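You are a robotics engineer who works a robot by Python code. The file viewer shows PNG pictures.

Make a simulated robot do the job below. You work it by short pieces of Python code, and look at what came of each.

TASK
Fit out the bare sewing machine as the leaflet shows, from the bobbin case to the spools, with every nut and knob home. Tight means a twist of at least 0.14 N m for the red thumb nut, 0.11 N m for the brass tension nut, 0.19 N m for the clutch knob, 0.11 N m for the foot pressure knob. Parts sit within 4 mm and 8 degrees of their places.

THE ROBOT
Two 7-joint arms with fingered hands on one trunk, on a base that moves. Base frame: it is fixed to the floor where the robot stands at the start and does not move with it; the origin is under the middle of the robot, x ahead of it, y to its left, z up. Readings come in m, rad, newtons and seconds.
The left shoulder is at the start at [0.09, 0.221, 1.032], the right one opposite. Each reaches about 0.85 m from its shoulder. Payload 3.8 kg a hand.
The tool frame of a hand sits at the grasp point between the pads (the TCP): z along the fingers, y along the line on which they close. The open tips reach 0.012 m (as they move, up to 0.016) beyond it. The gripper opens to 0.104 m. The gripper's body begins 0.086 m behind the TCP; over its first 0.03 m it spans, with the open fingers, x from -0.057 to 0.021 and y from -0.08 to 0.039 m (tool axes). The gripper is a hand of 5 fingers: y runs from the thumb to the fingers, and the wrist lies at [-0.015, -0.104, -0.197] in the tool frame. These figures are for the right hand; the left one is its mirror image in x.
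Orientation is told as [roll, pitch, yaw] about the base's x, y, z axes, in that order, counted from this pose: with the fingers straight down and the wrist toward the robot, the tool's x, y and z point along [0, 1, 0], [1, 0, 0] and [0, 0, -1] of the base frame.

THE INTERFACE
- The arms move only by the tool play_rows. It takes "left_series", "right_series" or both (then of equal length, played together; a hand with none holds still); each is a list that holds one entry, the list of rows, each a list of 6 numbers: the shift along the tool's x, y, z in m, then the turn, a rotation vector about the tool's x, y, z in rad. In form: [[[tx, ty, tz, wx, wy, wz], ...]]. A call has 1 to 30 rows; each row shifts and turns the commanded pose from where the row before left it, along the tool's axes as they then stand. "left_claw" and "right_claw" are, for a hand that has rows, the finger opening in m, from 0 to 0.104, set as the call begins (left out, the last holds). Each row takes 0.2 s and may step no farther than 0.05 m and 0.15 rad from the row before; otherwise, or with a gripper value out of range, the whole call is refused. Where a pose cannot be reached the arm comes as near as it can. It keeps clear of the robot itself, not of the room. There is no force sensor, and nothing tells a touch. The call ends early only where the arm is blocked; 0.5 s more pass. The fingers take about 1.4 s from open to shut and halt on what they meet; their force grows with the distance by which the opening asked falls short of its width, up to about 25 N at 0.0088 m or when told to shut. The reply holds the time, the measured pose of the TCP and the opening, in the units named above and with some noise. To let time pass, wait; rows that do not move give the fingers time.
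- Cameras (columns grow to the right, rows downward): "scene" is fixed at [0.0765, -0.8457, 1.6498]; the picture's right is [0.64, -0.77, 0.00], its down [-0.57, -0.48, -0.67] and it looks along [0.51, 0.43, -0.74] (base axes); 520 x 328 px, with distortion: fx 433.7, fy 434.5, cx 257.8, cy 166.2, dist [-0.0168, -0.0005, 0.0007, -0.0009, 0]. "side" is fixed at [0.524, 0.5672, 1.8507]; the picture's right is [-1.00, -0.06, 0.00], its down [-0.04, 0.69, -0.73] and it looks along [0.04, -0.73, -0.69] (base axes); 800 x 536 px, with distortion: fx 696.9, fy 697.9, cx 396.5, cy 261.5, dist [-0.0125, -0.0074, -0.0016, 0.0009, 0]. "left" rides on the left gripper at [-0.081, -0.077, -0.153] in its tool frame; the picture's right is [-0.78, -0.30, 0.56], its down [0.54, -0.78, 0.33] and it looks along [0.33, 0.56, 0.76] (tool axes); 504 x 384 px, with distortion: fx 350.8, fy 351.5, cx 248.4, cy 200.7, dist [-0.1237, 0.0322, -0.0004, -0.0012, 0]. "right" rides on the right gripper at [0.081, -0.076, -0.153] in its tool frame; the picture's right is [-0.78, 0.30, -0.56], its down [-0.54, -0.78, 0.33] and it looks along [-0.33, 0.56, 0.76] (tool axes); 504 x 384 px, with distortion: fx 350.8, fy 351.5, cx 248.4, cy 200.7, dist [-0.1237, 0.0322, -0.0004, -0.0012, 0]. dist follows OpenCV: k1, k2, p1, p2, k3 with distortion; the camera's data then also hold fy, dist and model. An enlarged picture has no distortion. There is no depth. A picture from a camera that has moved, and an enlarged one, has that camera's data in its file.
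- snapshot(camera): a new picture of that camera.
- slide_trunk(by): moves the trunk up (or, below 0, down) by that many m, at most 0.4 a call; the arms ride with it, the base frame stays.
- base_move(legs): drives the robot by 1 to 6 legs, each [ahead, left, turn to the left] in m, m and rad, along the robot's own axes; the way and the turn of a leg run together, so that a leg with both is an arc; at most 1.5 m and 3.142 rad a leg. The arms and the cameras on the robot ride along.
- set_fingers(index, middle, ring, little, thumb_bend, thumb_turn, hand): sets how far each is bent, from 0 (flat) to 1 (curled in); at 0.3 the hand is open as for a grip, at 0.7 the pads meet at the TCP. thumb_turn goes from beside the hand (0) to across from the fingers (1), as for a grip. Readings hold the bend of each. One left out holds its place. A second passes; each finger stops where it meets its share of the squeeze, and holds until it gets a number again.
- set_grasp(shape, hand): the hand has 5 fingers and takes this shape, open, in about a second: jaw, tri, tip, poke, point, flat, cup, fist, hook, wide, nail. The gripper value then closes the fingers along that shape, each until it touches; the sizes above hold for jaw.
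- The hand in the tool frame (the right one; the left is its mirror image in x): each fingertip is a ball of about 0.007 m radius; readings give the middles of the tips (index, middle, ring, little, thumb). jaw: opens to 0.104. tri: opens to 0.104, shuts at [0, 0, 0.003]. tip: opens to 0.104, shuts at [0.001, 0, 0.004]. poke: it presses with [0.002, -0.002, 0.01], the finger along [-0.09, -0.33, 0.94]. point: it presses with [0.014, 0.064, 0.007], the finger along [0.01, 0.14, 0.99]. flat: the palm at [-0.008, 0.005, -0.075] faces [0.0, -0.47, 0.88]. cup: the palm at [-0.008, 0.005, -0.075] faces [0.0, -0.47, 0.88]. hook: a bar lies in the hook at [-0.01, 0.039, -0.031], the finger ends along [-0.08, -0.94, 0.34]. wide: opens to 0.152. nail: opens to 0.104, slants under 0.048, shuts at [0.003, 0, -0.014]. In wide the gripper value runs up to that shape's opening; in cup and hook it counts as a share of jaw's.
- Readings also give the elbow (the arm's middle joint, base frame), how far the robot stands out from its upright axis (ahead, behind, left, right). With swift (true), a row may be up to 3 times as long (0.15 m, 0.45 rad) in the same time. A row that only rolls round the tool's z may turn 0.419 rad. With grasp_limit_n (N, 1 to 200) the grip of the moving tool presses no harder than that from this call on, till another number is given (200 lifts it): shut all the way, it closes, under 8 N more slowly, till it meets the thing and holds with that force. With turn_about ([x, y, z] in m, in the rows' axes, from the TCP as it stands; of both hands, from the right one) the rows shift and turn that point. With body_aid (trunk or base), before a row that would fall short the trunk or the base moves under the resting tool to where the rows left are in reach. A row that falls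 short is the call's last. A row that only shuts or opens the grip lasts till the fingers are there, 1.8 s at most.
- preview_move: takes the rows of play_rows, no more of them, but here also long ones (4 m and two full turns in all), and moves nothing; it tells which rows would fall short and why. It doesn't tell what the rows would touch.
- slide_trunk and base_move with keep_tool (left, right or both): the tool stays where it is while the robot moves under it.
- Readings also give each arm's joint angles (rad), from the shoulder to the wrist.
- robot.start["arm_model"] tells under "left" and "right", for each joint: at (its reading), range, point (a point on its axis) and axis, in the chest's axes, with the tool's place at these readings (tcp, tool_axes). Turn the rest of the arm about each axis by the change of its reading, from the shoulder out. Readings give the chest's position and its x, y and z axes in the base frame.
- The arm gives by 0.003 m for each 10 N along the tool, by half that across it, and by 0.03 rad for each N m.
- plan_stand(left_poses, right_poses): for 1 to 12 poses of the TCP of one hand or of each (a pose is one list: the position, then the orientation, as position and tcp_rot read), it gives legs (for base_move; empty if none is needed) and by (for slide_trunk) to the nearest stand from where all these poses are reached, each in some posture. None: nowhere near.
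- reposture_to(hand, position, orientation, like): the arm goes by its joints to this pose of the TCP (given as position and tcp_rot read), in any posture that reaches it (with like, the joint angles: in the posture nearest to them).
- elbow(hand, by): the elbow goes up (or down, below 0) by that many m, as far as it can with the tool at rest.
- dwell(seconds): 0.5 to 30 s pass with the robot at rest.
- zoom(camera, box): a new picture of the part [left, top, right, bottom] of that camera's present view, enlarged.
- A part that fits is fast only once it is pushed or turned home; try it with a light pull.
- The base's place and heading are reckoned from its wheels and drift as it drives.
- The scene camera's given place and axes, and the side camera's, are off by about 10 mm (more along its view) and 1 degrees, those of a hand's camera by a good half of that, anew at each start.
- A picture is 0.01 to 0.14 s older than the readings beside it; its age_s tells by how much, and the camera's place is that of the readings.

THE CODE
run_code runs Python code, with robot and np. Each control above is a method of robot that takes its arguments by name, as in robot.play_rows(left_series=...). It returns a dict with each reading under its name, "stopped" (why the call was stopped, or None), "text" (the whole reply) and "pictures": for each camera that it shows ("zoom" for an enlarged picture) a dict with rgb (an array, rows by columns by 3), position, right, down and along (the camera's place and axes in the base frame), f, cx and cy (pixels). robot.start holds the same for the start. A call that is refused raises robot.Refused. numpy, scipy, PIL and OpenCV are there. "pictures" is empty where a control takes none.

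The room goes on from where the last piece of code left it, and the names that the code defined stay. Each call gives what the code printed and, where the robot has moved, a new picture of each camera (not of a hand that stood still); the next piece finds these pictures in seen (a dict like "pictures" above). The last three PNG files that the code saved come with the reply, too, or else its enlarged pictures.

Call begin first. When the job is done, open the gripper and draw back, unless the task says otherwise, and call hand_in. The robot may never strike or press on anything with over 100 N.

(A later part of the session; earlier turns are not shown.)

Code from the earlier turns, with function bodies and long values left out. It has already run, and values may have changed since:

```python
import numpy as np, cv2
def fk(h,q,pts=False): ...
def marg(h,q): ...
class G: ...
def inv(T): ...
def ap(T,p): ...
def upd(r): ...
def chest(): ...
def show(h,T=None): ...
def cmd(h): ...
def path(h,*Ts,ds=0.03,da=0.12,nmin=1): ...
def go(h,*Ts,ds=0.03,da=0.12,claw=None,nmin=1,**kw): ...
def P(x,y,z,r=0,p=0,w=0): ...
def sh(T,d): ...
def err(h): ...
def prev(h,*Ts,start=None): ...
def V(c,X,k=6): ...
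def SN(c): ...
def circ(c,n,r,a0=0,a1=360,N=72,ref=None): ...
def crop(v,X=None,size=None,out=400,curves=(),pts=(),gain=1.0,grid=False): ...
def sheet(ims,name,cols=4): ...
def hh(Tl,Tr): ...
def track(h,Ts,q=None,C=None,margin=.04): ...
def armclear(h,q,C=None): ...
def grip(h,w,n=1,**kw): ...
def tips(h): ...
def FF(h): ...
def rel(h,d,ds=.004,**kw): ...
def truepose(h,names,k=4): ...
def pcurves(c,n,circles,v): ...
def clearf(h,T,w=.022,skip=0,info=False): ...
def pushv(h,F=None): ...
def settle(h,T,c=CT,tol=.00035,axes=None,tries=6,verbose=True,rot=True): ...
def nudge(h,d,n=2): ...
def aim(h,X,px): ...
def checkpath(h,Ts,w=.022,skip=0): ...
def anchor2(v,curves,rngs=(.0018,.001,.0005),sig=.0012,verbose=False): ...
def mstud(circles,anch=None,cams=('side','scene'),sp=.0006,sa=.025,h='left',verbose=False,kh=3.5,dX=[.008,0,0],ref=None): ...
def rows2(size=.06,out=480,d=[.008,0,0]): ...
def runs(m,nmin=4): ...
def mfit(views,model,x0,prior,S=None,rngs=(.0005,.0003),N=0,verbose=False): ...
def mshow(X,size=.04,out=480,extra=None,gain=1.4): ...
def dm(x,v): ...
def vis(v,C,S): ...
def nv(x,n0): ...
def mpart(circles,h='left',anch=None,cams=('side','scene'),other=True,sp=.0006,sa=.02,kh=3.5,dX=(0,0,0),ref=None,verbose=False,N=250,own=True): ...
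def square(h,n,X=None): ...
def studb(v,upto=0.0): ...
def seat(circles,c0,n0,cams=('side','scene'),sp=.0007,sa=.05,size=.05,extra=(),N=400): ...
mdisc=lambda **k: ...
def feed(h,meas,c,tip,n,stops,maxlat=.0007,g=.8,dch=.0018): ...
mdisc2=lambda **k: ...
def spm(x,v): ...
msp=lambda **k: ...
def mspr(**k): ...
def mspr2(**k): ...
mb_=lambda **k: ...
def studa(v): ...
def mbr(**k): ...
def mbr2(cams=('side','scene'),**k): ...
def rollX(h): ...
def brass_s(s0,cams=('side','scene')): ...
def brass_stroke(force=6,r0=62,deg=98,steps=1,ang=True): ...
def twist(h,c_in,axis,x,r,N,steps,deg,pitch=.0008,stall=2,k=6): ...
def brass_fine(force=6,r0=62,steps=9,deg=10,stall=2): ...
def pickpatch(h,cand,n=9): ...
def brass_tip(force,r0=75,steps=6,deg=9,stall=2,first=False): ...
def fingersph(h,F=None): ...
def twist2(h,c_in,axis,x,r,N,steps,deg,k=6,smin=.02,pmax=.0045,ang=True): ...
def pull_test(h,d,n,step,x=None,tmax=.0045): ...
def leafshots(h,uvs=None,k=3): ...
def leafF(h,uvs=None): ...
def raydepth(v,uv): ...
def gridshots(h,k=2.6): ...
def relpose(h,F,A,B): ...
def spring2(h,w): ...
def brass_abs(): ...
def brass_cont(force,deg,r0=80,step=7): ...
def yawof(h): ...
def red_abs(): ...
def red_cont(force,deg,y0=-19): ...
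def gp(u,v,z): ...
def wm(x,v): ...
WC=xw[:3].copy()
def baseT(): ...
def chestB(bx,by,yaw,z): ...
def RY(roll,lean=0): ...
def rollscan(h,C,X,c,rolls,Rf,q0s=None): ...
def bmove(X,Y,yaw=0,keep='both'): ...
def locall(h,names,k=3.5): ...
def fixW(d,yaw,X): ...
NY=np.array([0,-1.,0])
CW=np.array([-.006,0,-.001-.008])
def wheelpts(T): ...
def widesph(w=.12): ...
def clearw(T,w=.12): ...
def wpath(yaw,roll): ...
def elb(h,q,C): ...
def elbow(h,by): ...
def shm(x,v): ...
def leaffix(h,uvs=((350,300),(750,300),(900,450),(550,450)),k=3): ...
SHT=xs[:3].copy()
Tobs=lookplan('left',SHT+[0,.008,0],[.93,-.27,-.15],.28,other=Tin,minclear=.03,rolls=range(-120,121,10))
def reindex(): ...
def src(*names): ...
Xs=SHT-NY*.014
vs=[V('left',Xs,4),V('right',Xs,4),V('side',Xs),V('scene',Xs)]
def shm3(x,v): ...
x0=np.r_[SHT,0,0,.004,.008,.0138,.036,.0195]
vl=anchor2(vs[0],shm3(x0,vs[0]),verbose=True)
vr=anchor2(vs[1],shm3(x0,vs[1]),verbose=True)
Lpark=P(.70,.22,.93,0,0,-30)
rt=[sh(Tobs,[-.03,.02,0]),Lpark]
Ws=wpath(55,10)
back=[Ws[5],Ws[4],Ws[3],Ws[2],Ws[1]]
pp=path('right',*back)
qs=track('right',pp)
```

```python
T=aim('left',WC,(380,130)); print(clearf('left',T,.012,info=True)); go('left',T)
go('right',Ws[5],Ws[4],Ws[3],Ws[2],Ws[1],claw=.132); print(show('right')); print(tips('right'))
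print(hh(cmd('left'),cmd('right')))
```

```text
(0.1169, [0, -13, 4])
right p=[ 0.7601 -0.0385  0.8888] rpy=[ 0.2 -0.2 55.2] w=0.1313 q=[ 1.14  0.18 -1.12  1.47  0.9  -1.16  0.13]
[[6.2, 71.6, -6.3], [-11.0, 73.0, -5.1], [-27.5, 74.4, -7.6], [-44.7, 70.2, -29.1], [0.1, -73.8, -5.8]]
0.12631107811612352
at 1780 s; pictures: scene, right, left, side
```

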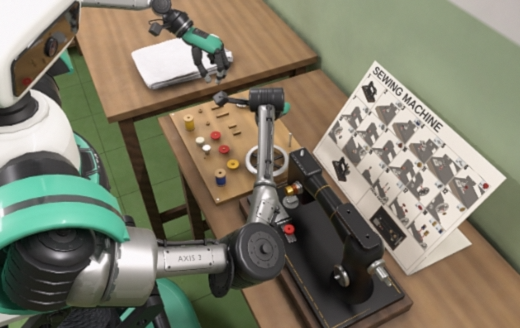

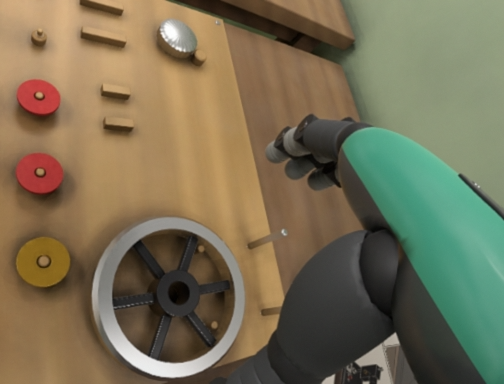

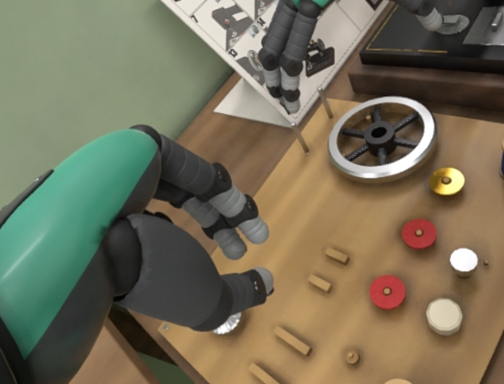

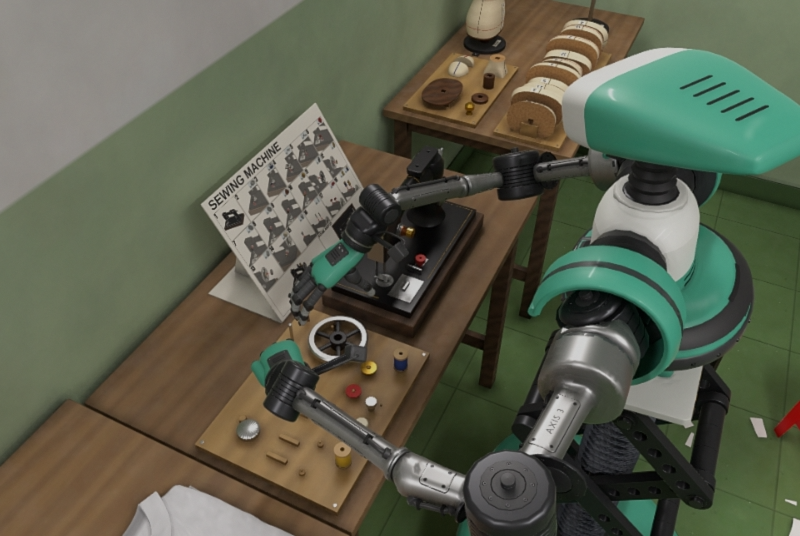

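```python
F,e=truepose('right',['washer','felt1','felt2','wheel'],k=3); print(np.round(e*1000,2))
box0=G.box; G.box=G.boxw
pp=path('right',Ws[0],ds=.02); qs=track('right',pp)
for T,q in zip(pp,qs):
    Pj=ap(chest(),fk('right',q,True)[2]); print(clearw(T,.13),round(armclear('right',q),3),round(marg('right',q),2),np.round(Pj[3],3),np.round(Pj[5],3))
G.box=box0
vl=SN('left'); vs_=SN('side')
def sphc(v,S): return [circ(s[:3],s[:3]-v['position'],s[3],N=24) for s in S]
S=widesph(.131); Fr=FF('right'); Sw=np.c_[ap(Fr,S[:,:3]),S[:,3]]
Xw=ap(Fr,[-.015,-.06,-.11]); v=V('side',Xw,3)
sheet([crop(v,Xw,.35,800,[np.repeat(np.vstack(sphc(v,Sw)),2,0)]),crop(v,Xw,.35,800)],'a.png')
```

```text
loc [-0.58 -0.21 -0.12] [ 0.04 -0.06  0.03] [(37, 72), (71, 72), (68, 72), (43, 43)]
[-0.58 -0.21 -0.12  0.77 -1.11  0.51]
(0.0479, [-27, 72, -8]) 0.048 0.58 [ 0.536 -0.409  1.018] [ 0.711 -0.134  1.065]
(0.0319, [-27, 72, -8]) 0.035 0.58 [ 0.532 -0.409  1.011] [ 0.711 -0.134  1.045]
(0.021, [-27, 72, -8]) 0.022 0.58 [ 0.528 -0.407  1.004] [ 0.711 -0.134  1.025]
(0.0067, [-43, 72, -27]) 0.013 0.57 [ 0.524 -0.405  0.998] [ 0.711 -0.134  1.005]
(0.0043, [-43, 72, -27]) 0.009 0.56 [ 0.52  -0.402  0.992] [ 0.711 -0.134  0.985]
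at 1780 s; pictures: a.png
```

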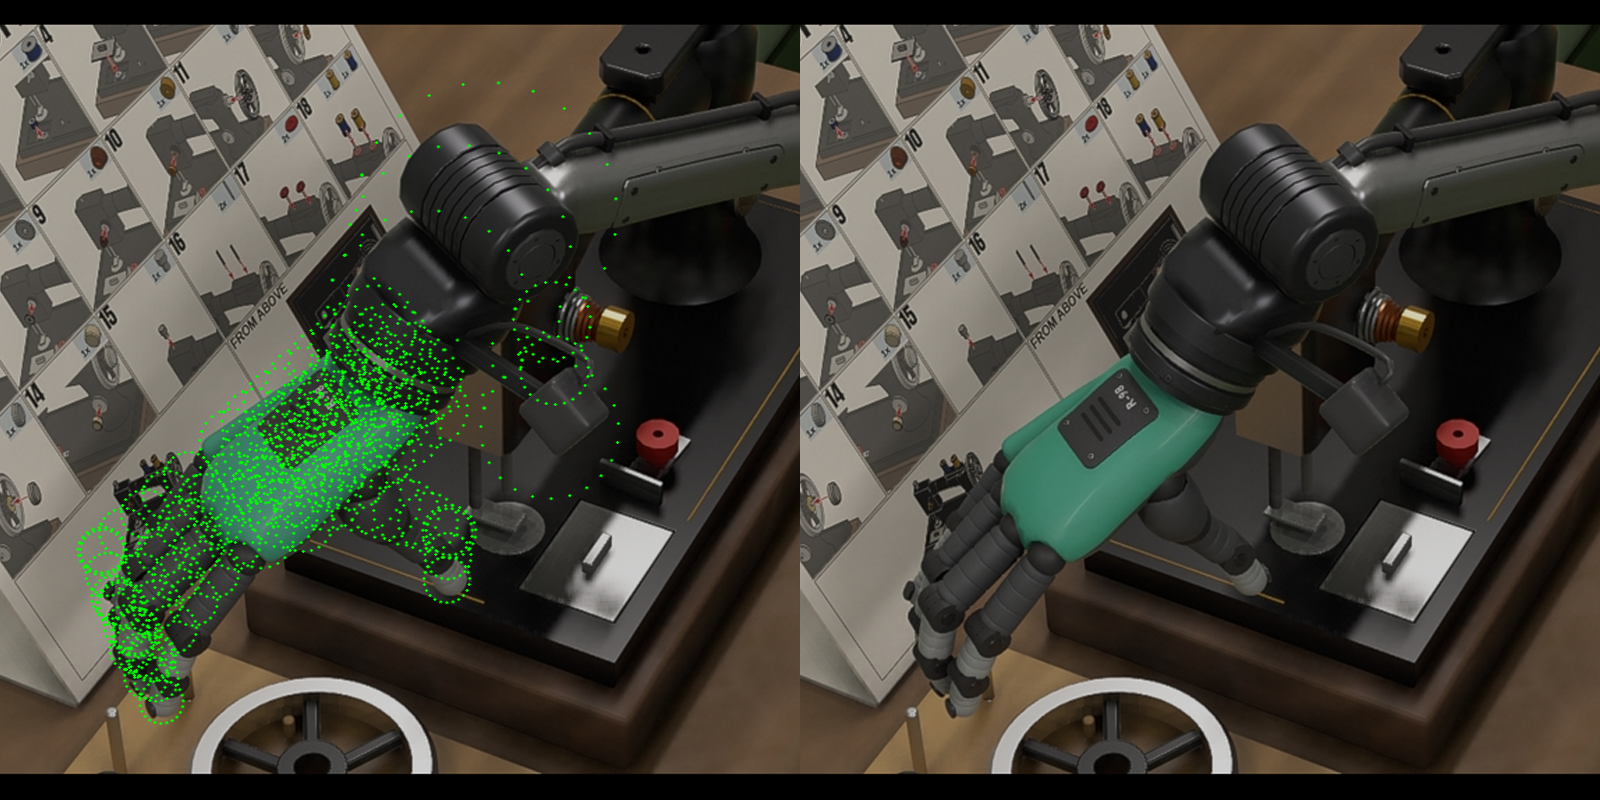

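```python
G.e=e[:3]
Tg=sh(Ws[0],-G.e)
go('right',sh(Tg,[0,0,.03]),ds=.012); settle('right',sh(Tg,[0,0,.03]),c=CW,tol=.0007,tries=2)
def wlook(size=.2):
    Fr=FF('right'); X=ap(Fr,CW); Xw=ap(Fr,[-.015,-.104,-.197])
    sheet([crop(V('left',X,2),X,size,640),crop(V('side',X,4),X,size,640),crop(SN('right'),out=640),crop(V('scene',Xw,3),Xw,.3,640),crop(V('side',Xw,4),Xw,.25,640),crop(V('scene',X,3),X,.25,640)],'a.png',3)
wlook(); print(tips('right'),np.round(pushv('right')*1000,1))
```

```text
settled 2 [ 0.16 -0.96  0.49] [ 0.37  0.08 -0.  ]
[[6.2, 71.6, -6.3], [-11.0, 73.0, -5.1], [-27.5, 74.4, -7.6], [-44.7, 70.2, -29.1], [0.1, -73.8, -5.8]] [-1.2 -0.3 -1.1]
at 1782 s; pictures: scene, right, side, a.png
```

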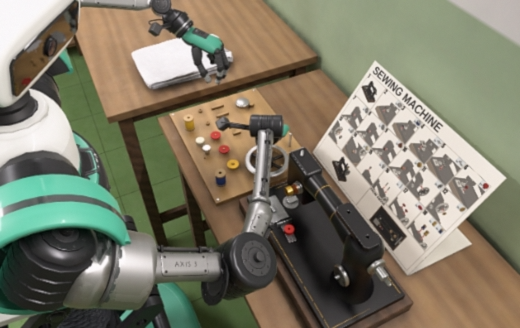

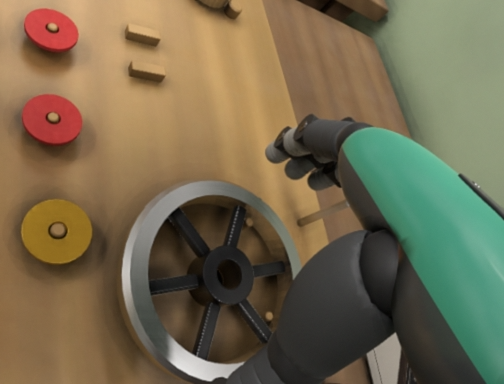

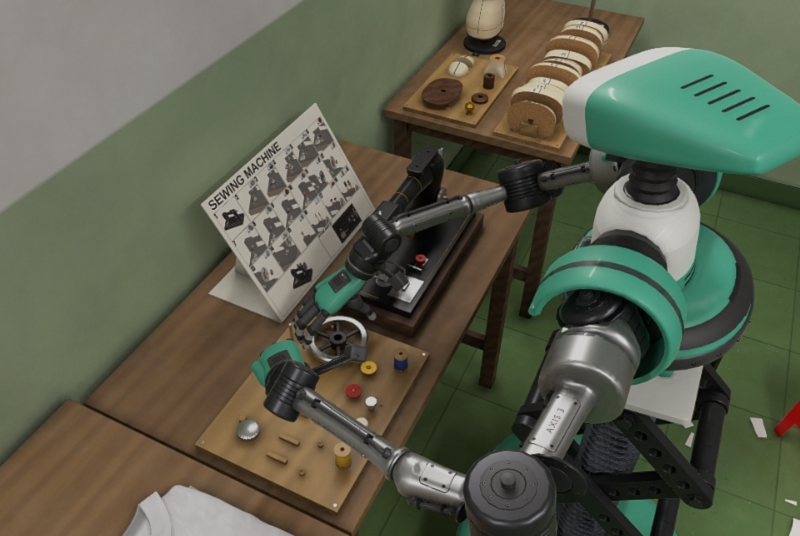

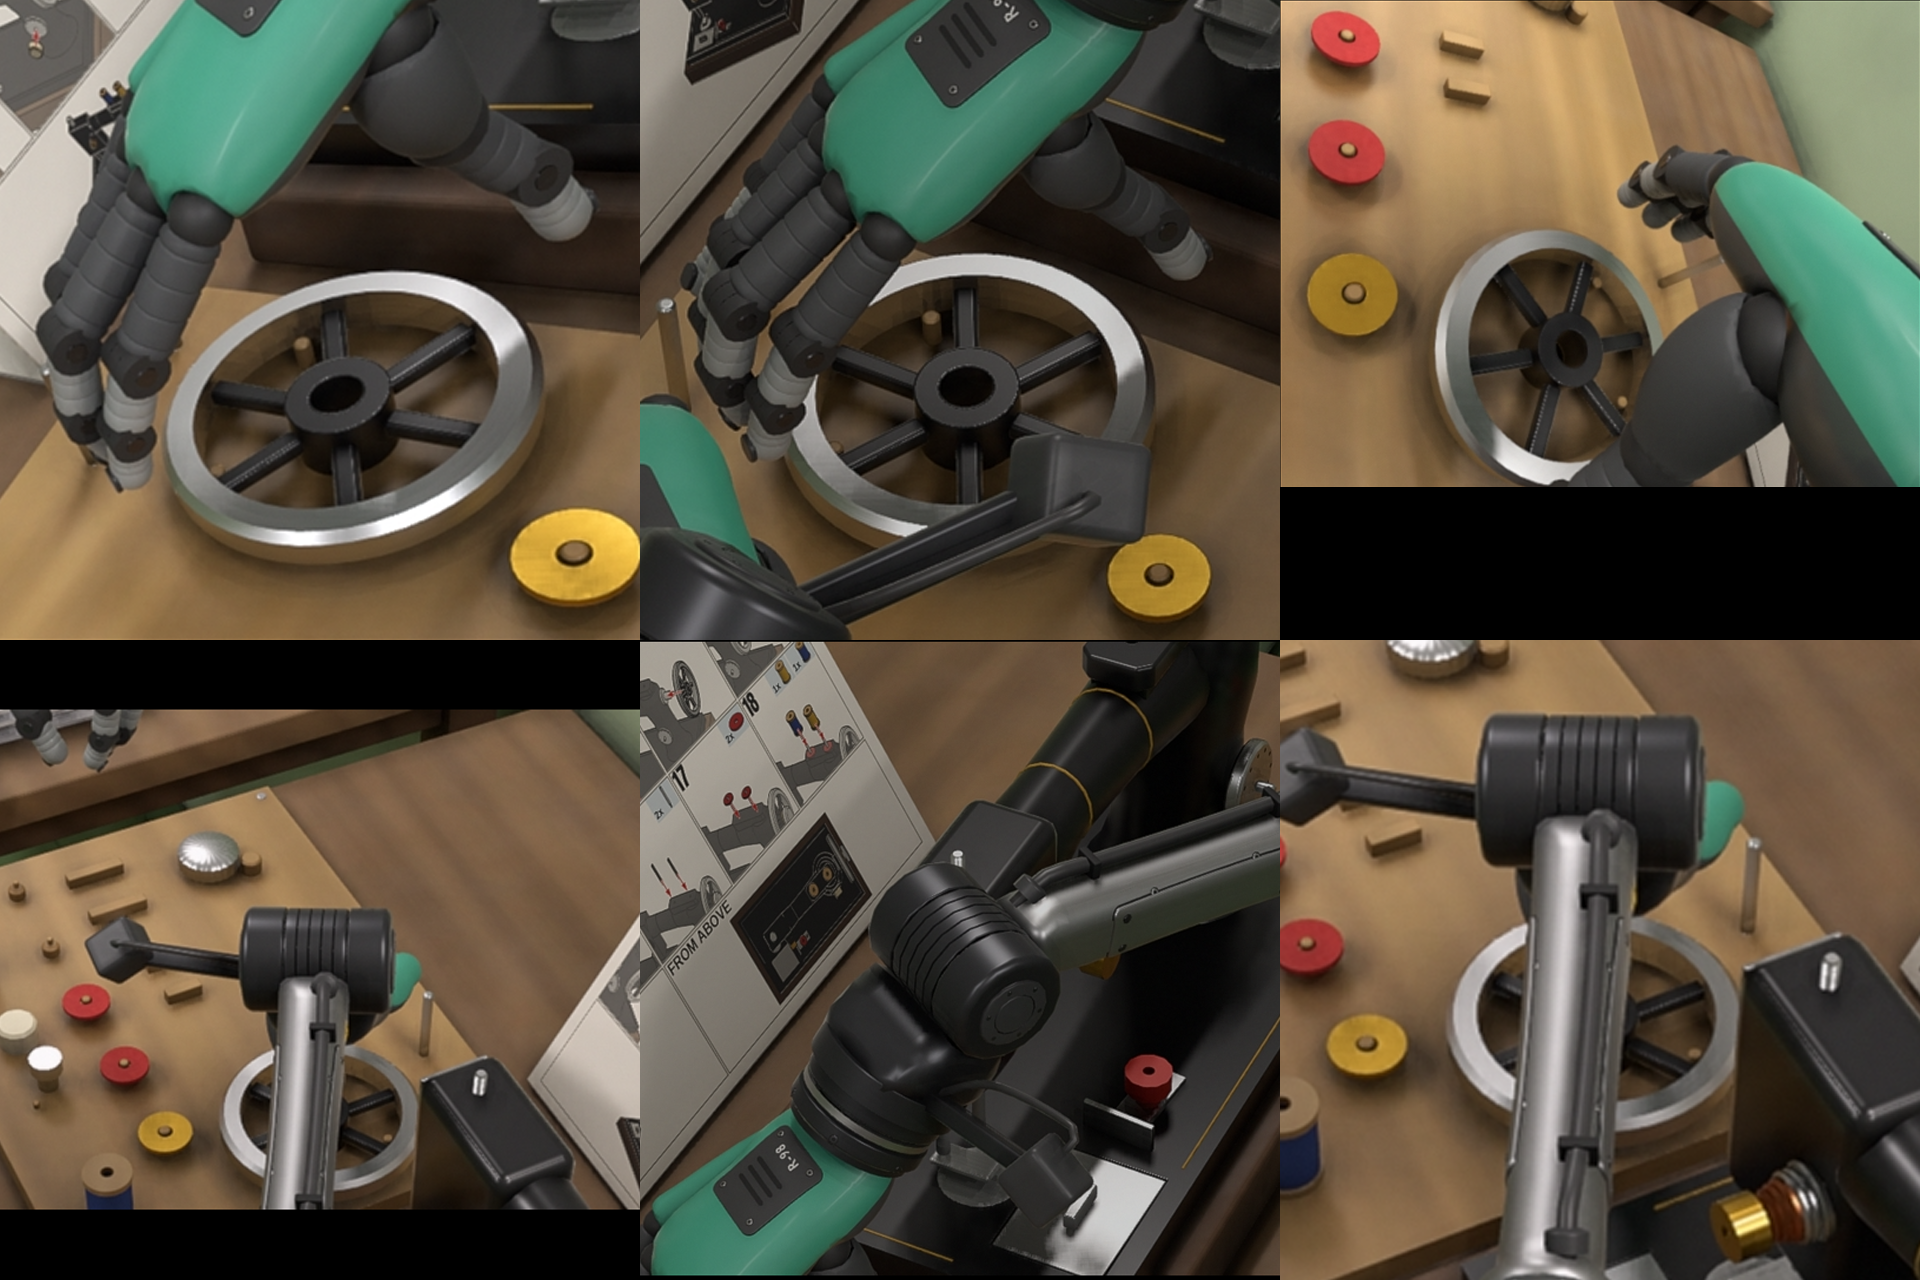

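```python
go('right',sh(Tg,[0,0,.012]),ds=.006); print(tips('right'),np.round(pushv('right')*1000,1))
go('right',Tg,ds=.004); settle('right',Tg,c=CW,tol=.0005,tries=4)
wlook(); print(tips('right'),np.round(pushv('right')*1000,1))
F=FF('right'); t=ap(F,np.array(G.r['right_fingertips']))+G.e; print(np.round(np.c_[np.linalg.norm(t[:,:2]-WC[:2],axis=1),t[:,2]-WC[2]]*1000,1), np.round(np.linalg.norm(t[:,:2]-[.8518,-.011],axis=1)*1000,1))
```

```text
[[6.2, 71.6, -6.3], [-11.0, 73.0, -5.1], [-27.5, 74.4, -7.6], [-44.7, 70.2, -29.1], [0.1, -73.8, -5.8]] [-0.1 -1.4  0.5]
settled 2 [ 0.35 -0.    0.4 ] [-0.32 -0.16  0.02]
[[6.2, 71.6, -6.3], [-11.0, 73.0, -5.1], [-27.5, 74.4, -7.6], [-44.7, 70.2, -29.1], [0.1, -73.8, -5.8]] [-1.6 -0.5 -0.5]
[[72.8 -2.6]
 [73.4 -3.7]
 [77.7 -1.1]
 [80.5 20.5]
 [73.8 -2.6]] [ 65.5  48.2  31.7  16.  162.1]
at 1786 s; pictures: scene, right, side, a.png
```

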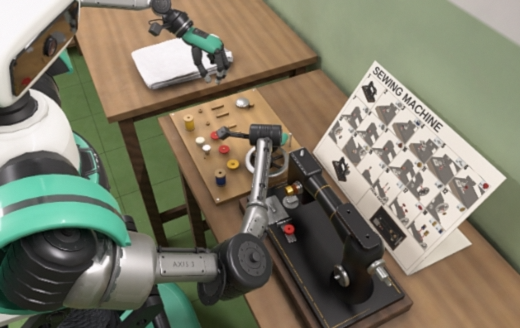

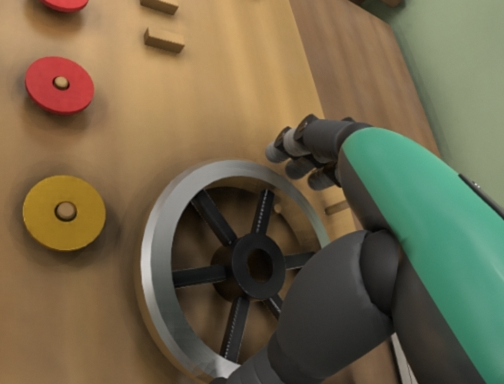

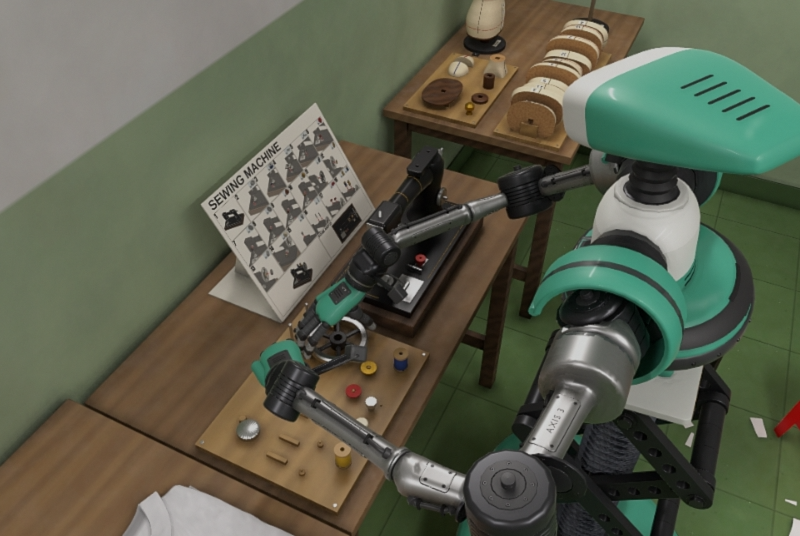

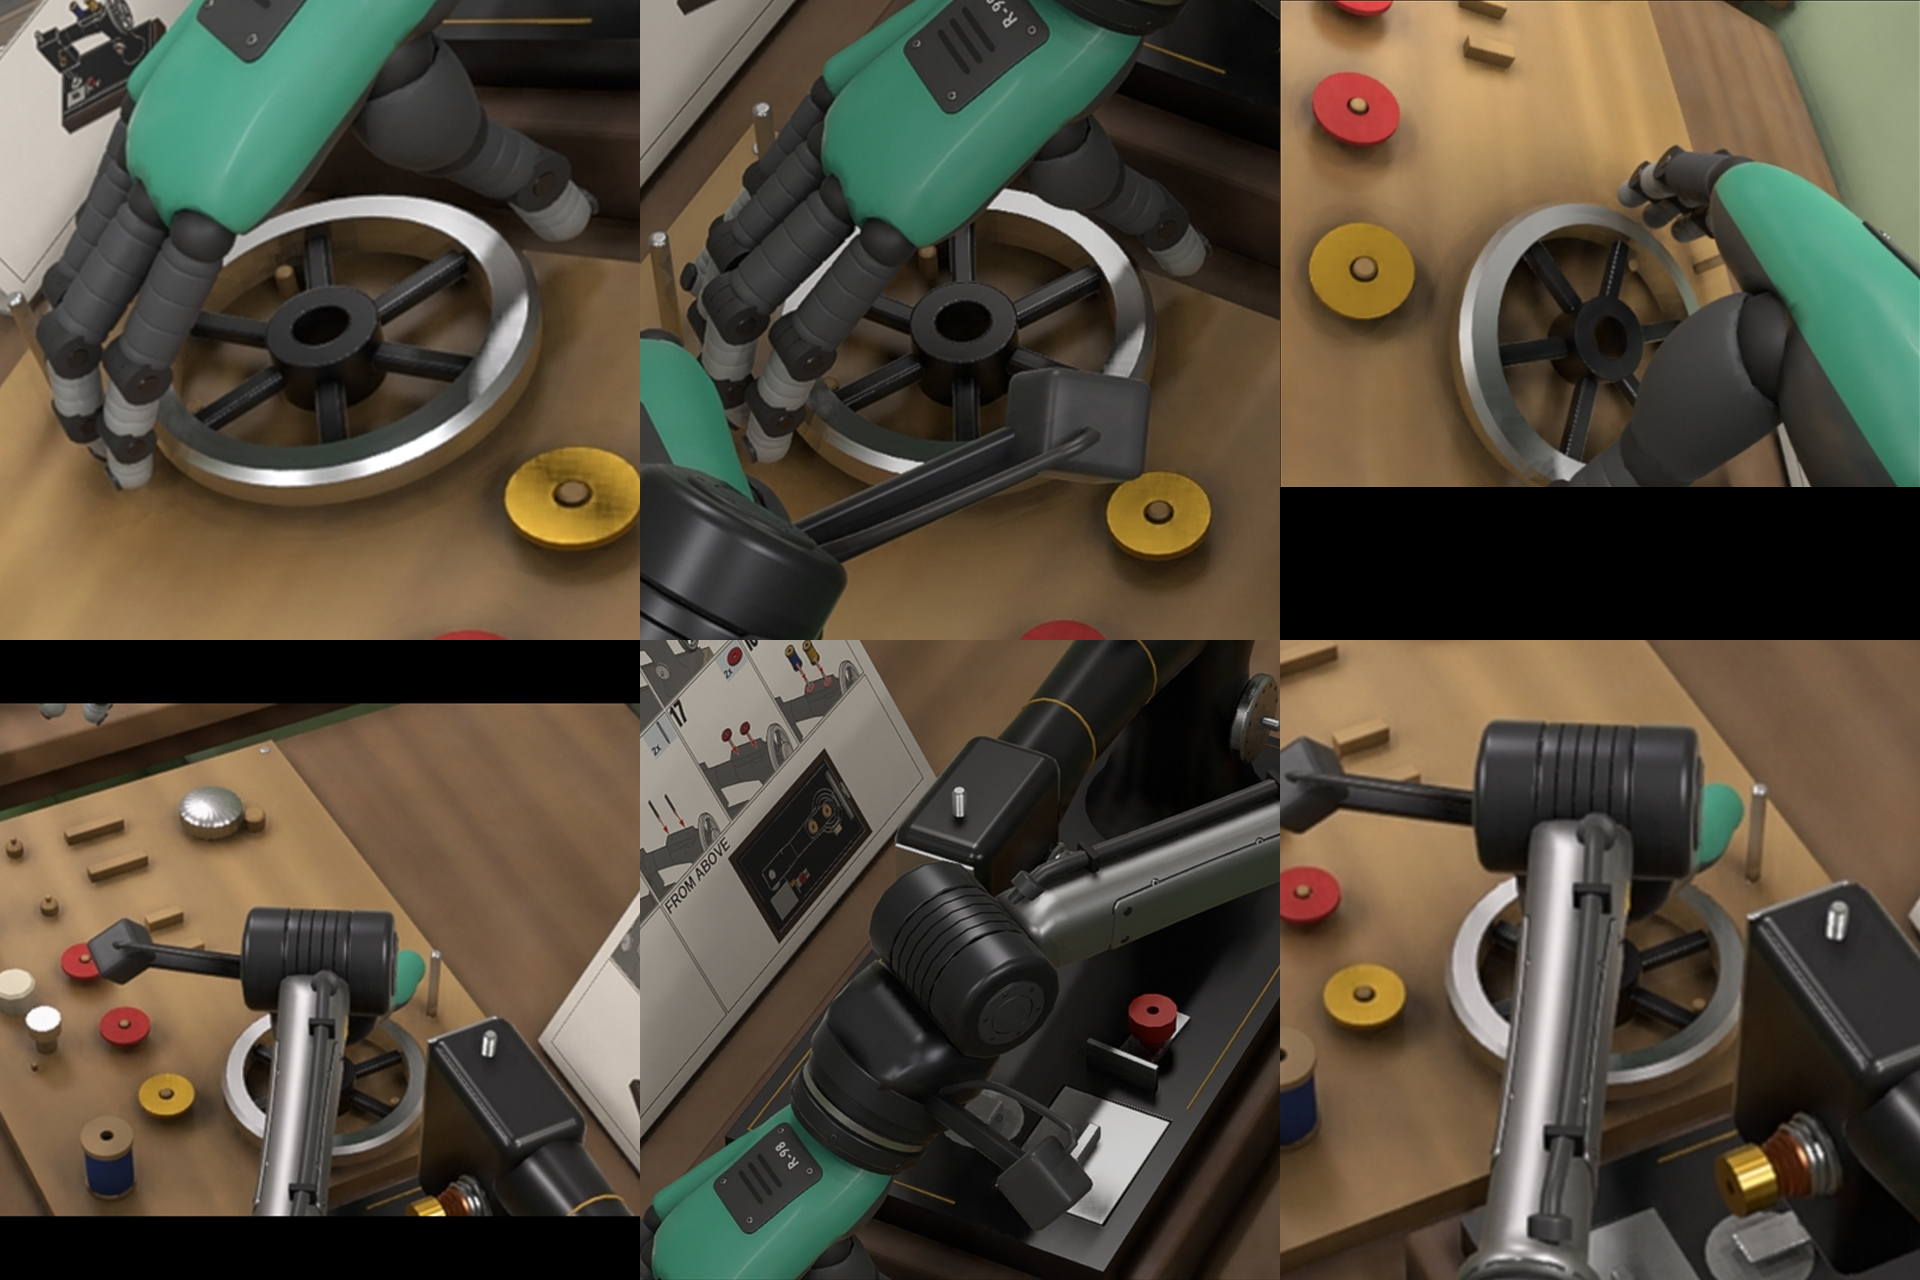

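```python
nudge('right',[0,0,-.002])
def wt():
    F=FF('right'); t=ap(F,np.array(G.r['right_fingertips']))+G.e; print(G.r['right_grip_width'],np.round(np.c_[np.linalg.norm(t[:,:2]-WC[:2],axis=1),t[:,2]-WC[2]]*1000,1).tolist(),tips('right'))
wt(); grip('right',.125,grasp_limit_n=8); wt()
grip('right',.108,grasp_limit_n=8); wt()
grip('right',.108,grasp_limit_n=22); upd(robot.dwell(seconds=.5)); wt(); wlook()
```

```text
0.1313 [[72.5, -5.6], [73.0, -6.7], [77.3, -4.2], [80.0, 17.4], [74.2, -5.6]] [[6.2, 71.6, -6.3], [-11.0, 73.0, -5.1], [-27.5, 74.4, -7.6], [-44.7, 70.2, -29.1], [0.1, -73.8, -5.8]]
0.1244 [[70.2, -8.7], [70.3, -8.1], [72.6, -5.5], [73.6, 13.1], [70.1, -7.4]] [[6.5, 69.0, -2.9], [-11.7, 70.1, -3.4], [-26.1, 69.9, -5.9], [-42.7, 64.1, -24.5], [-0.5, -69.8, -3.7]]
0.1146 [[65.6, -9.9], [64.8, -10.6], [65.1, -9.0], [65.0, 7.6], [65.4, -9.4]] [[6.2, 64.7, -0.7], [-10.8, 65.0, 0.1], [-27.1, 62.1, -1.4], [-42.9, 54.2, -17.9], [0.3, -64.7, -0.8]]
0.1141 [[63.5, -9.6], [62.3, -11.0], [63.5, -10.4], [66.5, 8.5], [64.3, -9.7]] [[6.9, 63.8, -0.9], [-10.9, 63.8, 0.6], [-27.1, 61.7, 0.2], [-42.6, 57.4, -18.6], [0.9, -62.2, 0.2]]
at 1789 s; pictures: scene, right, side, a.png
```

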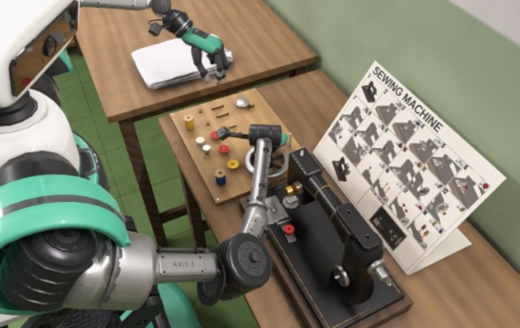

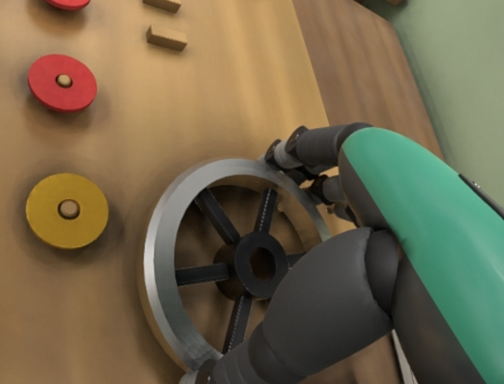

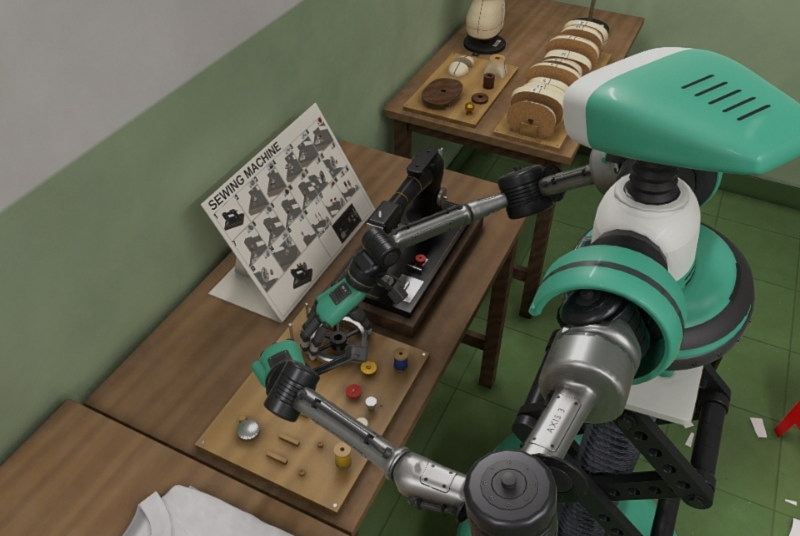

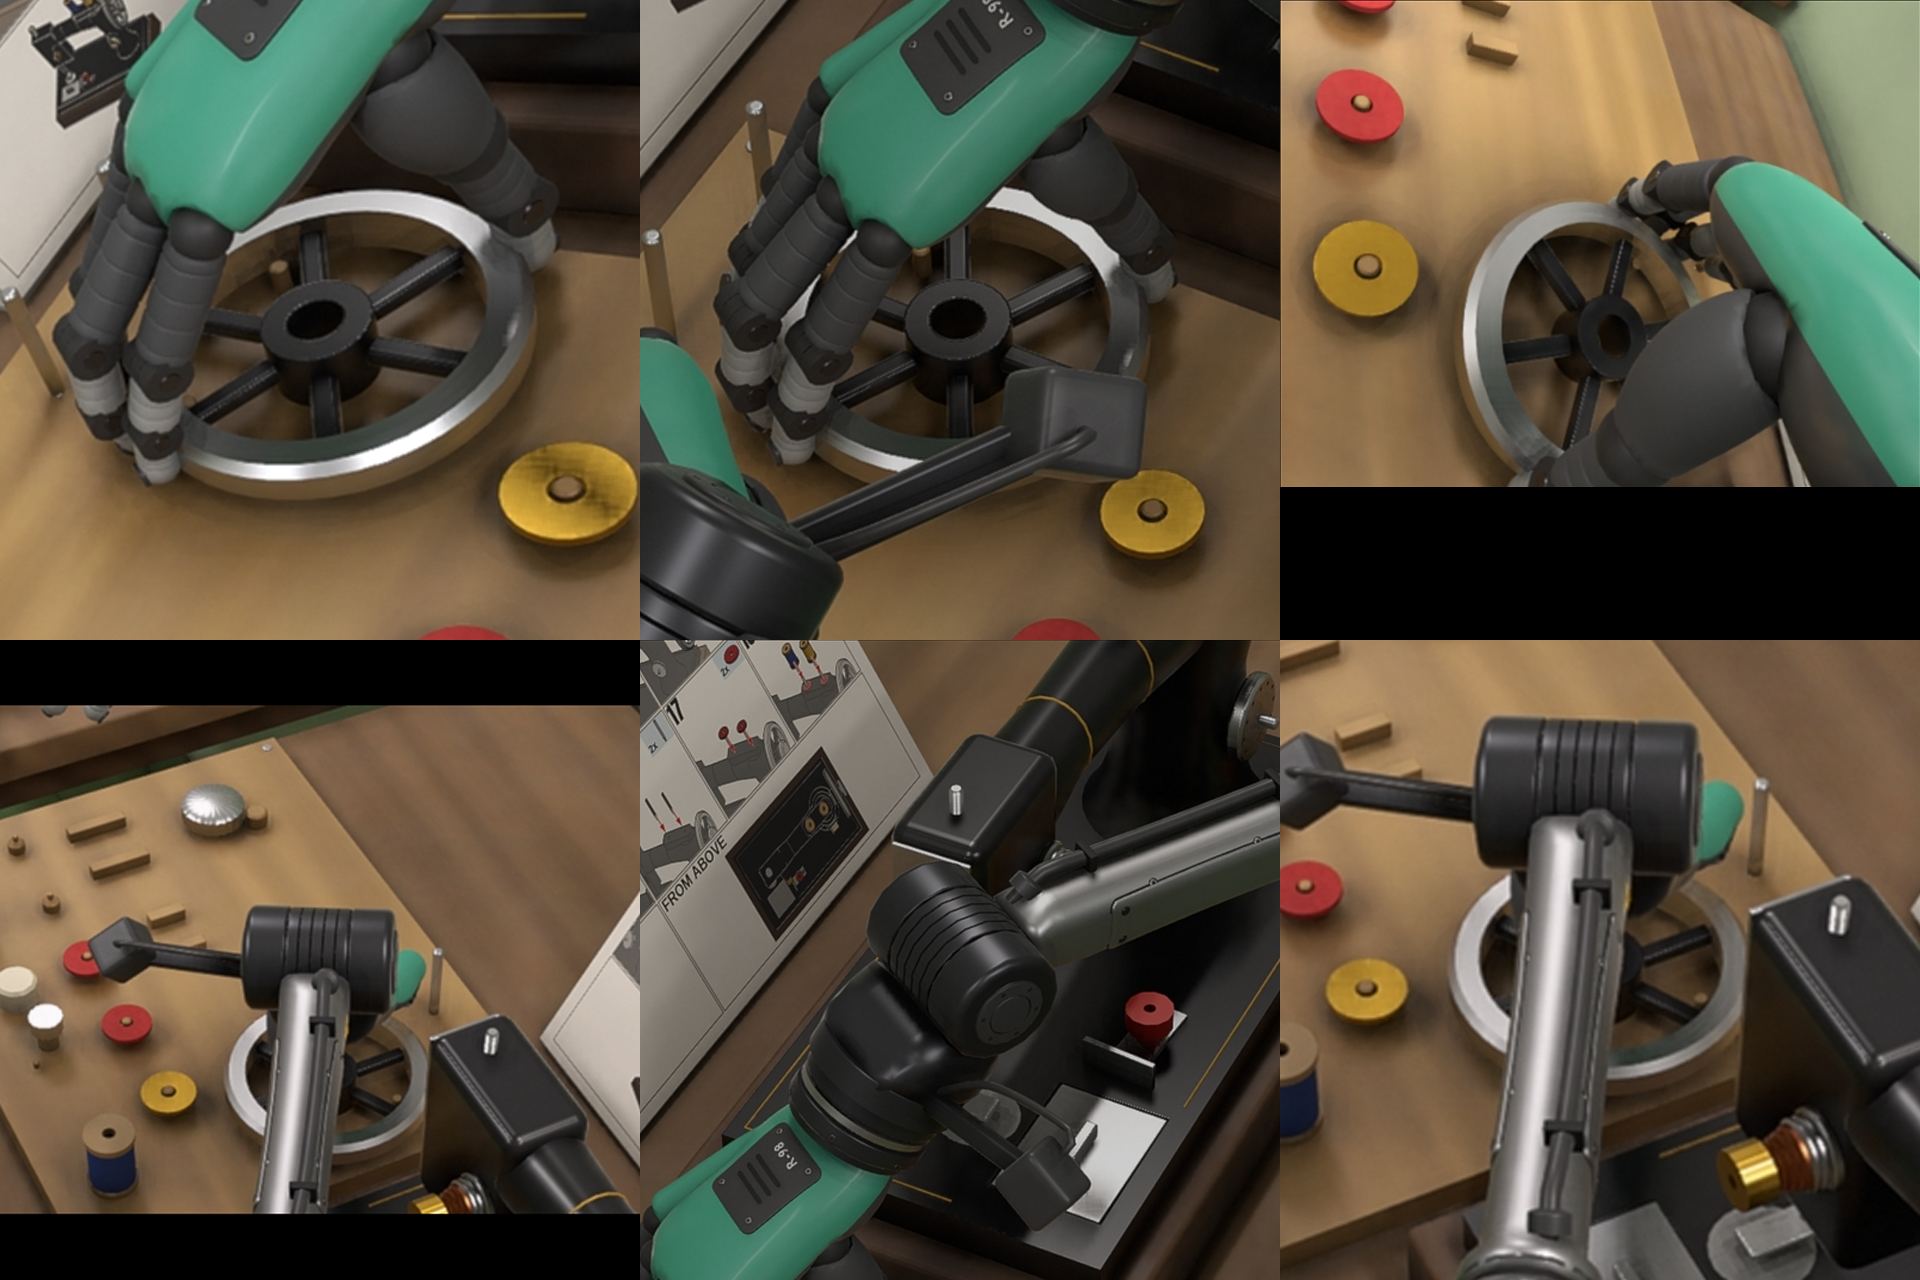

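```python
grip('right',.103,grasp_limit_n=24); wt()
G.ch=ap(inv(sh(FF('right'),G.e)),WC); G.nh=np.array([0,0,-1.]); print(np.round(G.ch*1000,1))
WH2=[(0,0.0569),(0,0.0478),(-0.0031,0.05985,'near'),(-0.013,0.05985,'near'),(0.0002,0.0168),(0.0002,0.0085)]
def wmeas(cams=('side',),other=False,anch=None,sp=.001,sa=.02,ref=None):
    return mpart(WH2,'right',anch=anch,cams=cams,other=other,sp=sp,sa=sa,kh=1.6,ref=ref,N=200)
c,n=wmeas(ref=WC); ims=mshow(c,.15,640)
rel('right',[0,0,.006],ds=.002); upd(robot.dwell(seconds=1.5)); wt()
c,n=wmeas(ref=WC); ims+=mshow(c,.15,640); ims.append(crop(V('left',c,2.5),c,.17,640)); sheet(ims,'a.png',3); print(np.round(pushv('right')*1000,1))
```

```text
0.1125 [[64.3, -10.0], [62.4, -11.0], [62.8, -10.0], [66.5, 8.6], [64.3, -9.4]] [[6.2, 64.7, -0.3], [-10.1, 64.0, 0.8], [-26.3, 61.3, -0.1], [-42.6, 57.4, -18.6], [0.9, -62.2, 0.2]]
[-6.5  1.6 -9.7]
  rel [-0.38 -0.38 -0.22] n [ 0.002 -0.001  1.   ] inhand [-6.1  0.6 -9.4] 0.1125
0.1122 [[65.1, -7.3], [64.4, -8.7], [65.1, -6.0], [67.8, 11.5], [62.8, -5.8]] [[6.7, 64.5, 0.0], [-11.2, 64.8, 1.5], [-26.7, 62.2, -1.2], [-42.6, 57.4, -18.6], [-0.2, -62.0, -1.0]]
  rel [1.58 0.18 1.72] n [-0.001 -0.02   1.   ] inhand [-6.5  1.1 -8.6] 0.1122
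[-0.7 -0.3  1.4]
at 1792 s; pictures: scene, side, a.png
```

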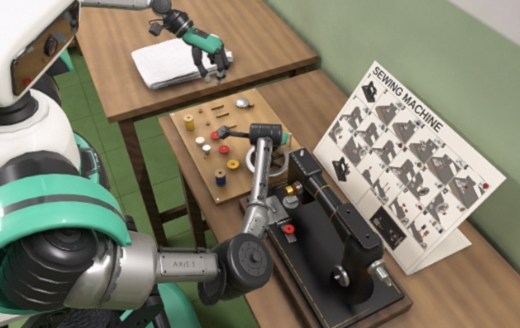

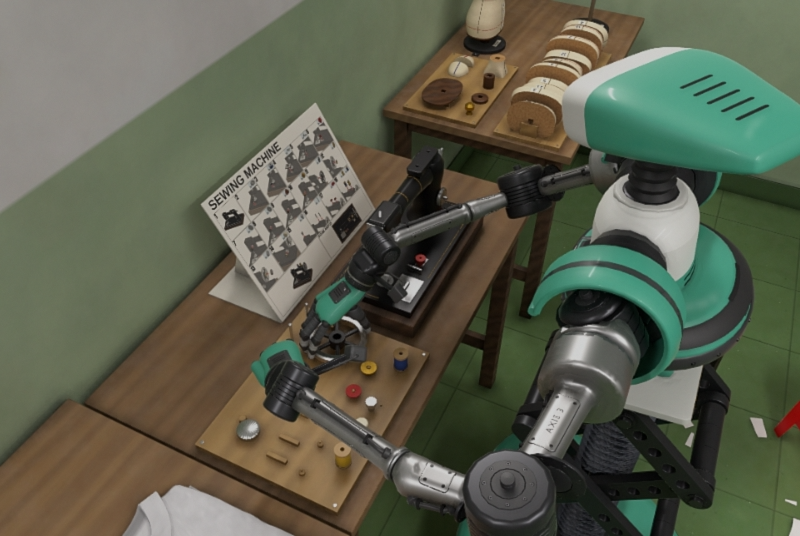

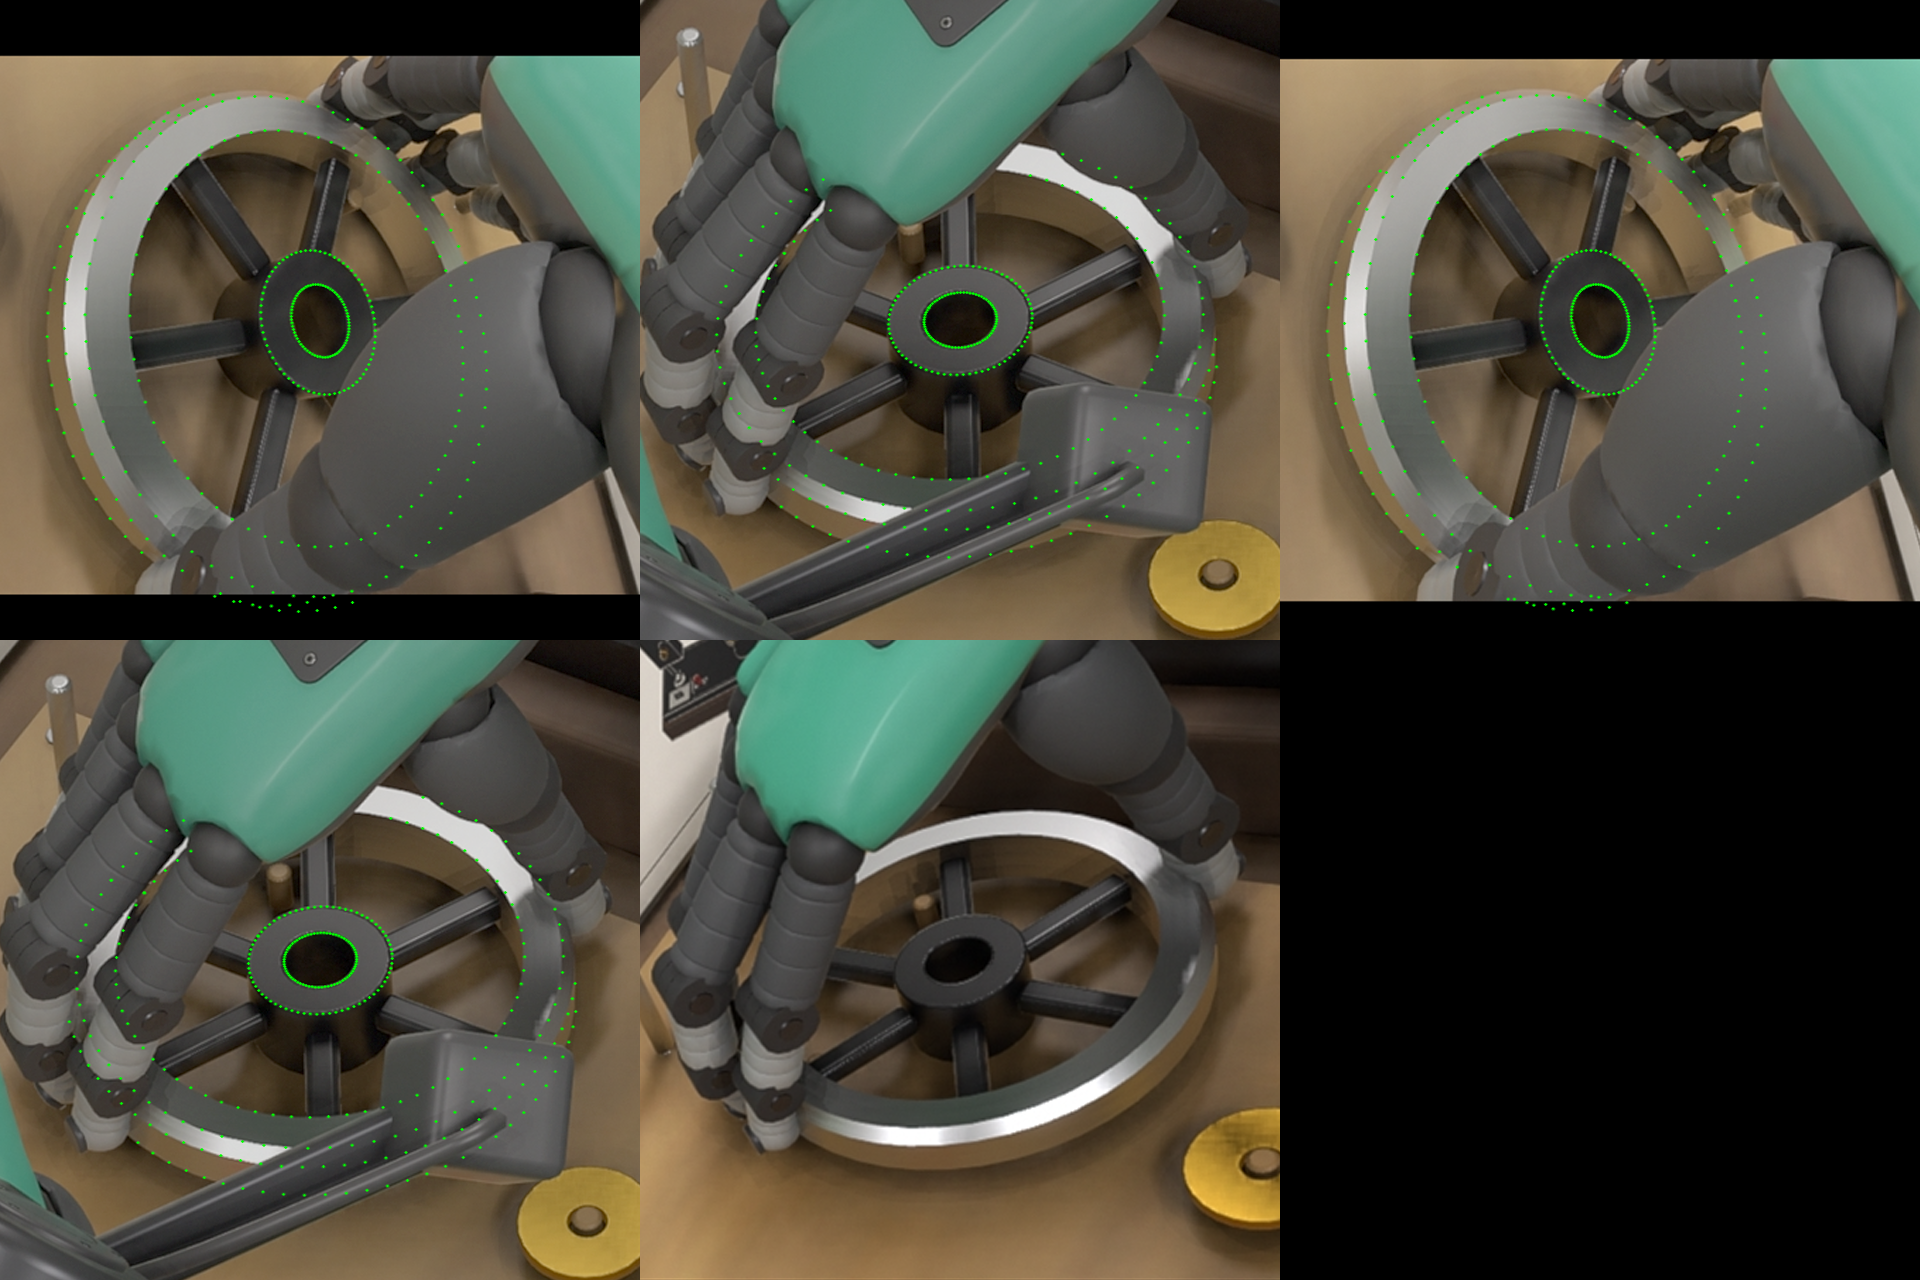

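```python
rel('right',[0,0,.016],ds=.003); c,n=wmeas(ref=WC); print(np.round(G.nh,3),err('right'))
upd(robot.dwell(seconds=5)); c,n=wmeas(ref=WC); print(np.round(G.nh,3)); wt()
upd(robot.dwell(seconds=5)); c,n=wmeas(ref=WC); print(np.round(G.nh,3)); wt()
ims=mshow(c,.15,640); ims.append(crop(V('left',c,2.5),c,.17,640)); sheet(ims,'a.png',3)
```

```text
rel [ 1.35 -0.03 19.56] n [-0.005 -0.014  1.   ] inhand [-6.8  0.9 -8.4] 0.1116
[-0.007 -0.019 -1.   ] (array([-1. , -0.8,  0.2]), array([0.04, 0.07, 0.03]))
  rel [ 0.77 -0.16 18.96] n [ 0.003 -0.018  1.   ] inhand [-6.5  0.5 -7.9] 0.1107
[-0.015 -0.017 -1.   ]
0.1107 [[64.0, 10.6], [63.2, 9.5], [64.0, 10.2], [67.4, 29.3], [63.2, 11.9]] [[5.3, 63.7, 0.0], [-10.9, 63.8, 1.1], [-27.4, 61.1, 0.5], [-42.6, 57.4, -18.6], [-0.4, -62.2, -0.7]]
  rel [ 0.58 -0.07 18.94] n [ 0.004 -0.019  1.   ] inhand [-6.3  0.5 -7.9] 0.1107
[-0.017 -0.018 -1.   ]
0.1107 [[64.0, 10.6], [63.2, 9.5], [64.0, 10.2], [67.4, 29.3], [63.2, 11.9]] [[5.3, 63.7, 0.0], [-10.9, 63.8, 1.1], [-27.4, 61.1, 0.5], [-42.6, 57.4, -18.6], [-0.4, -62.2, -0.7]]
at 1804 s; pictures: scene, right, side, a.png
```

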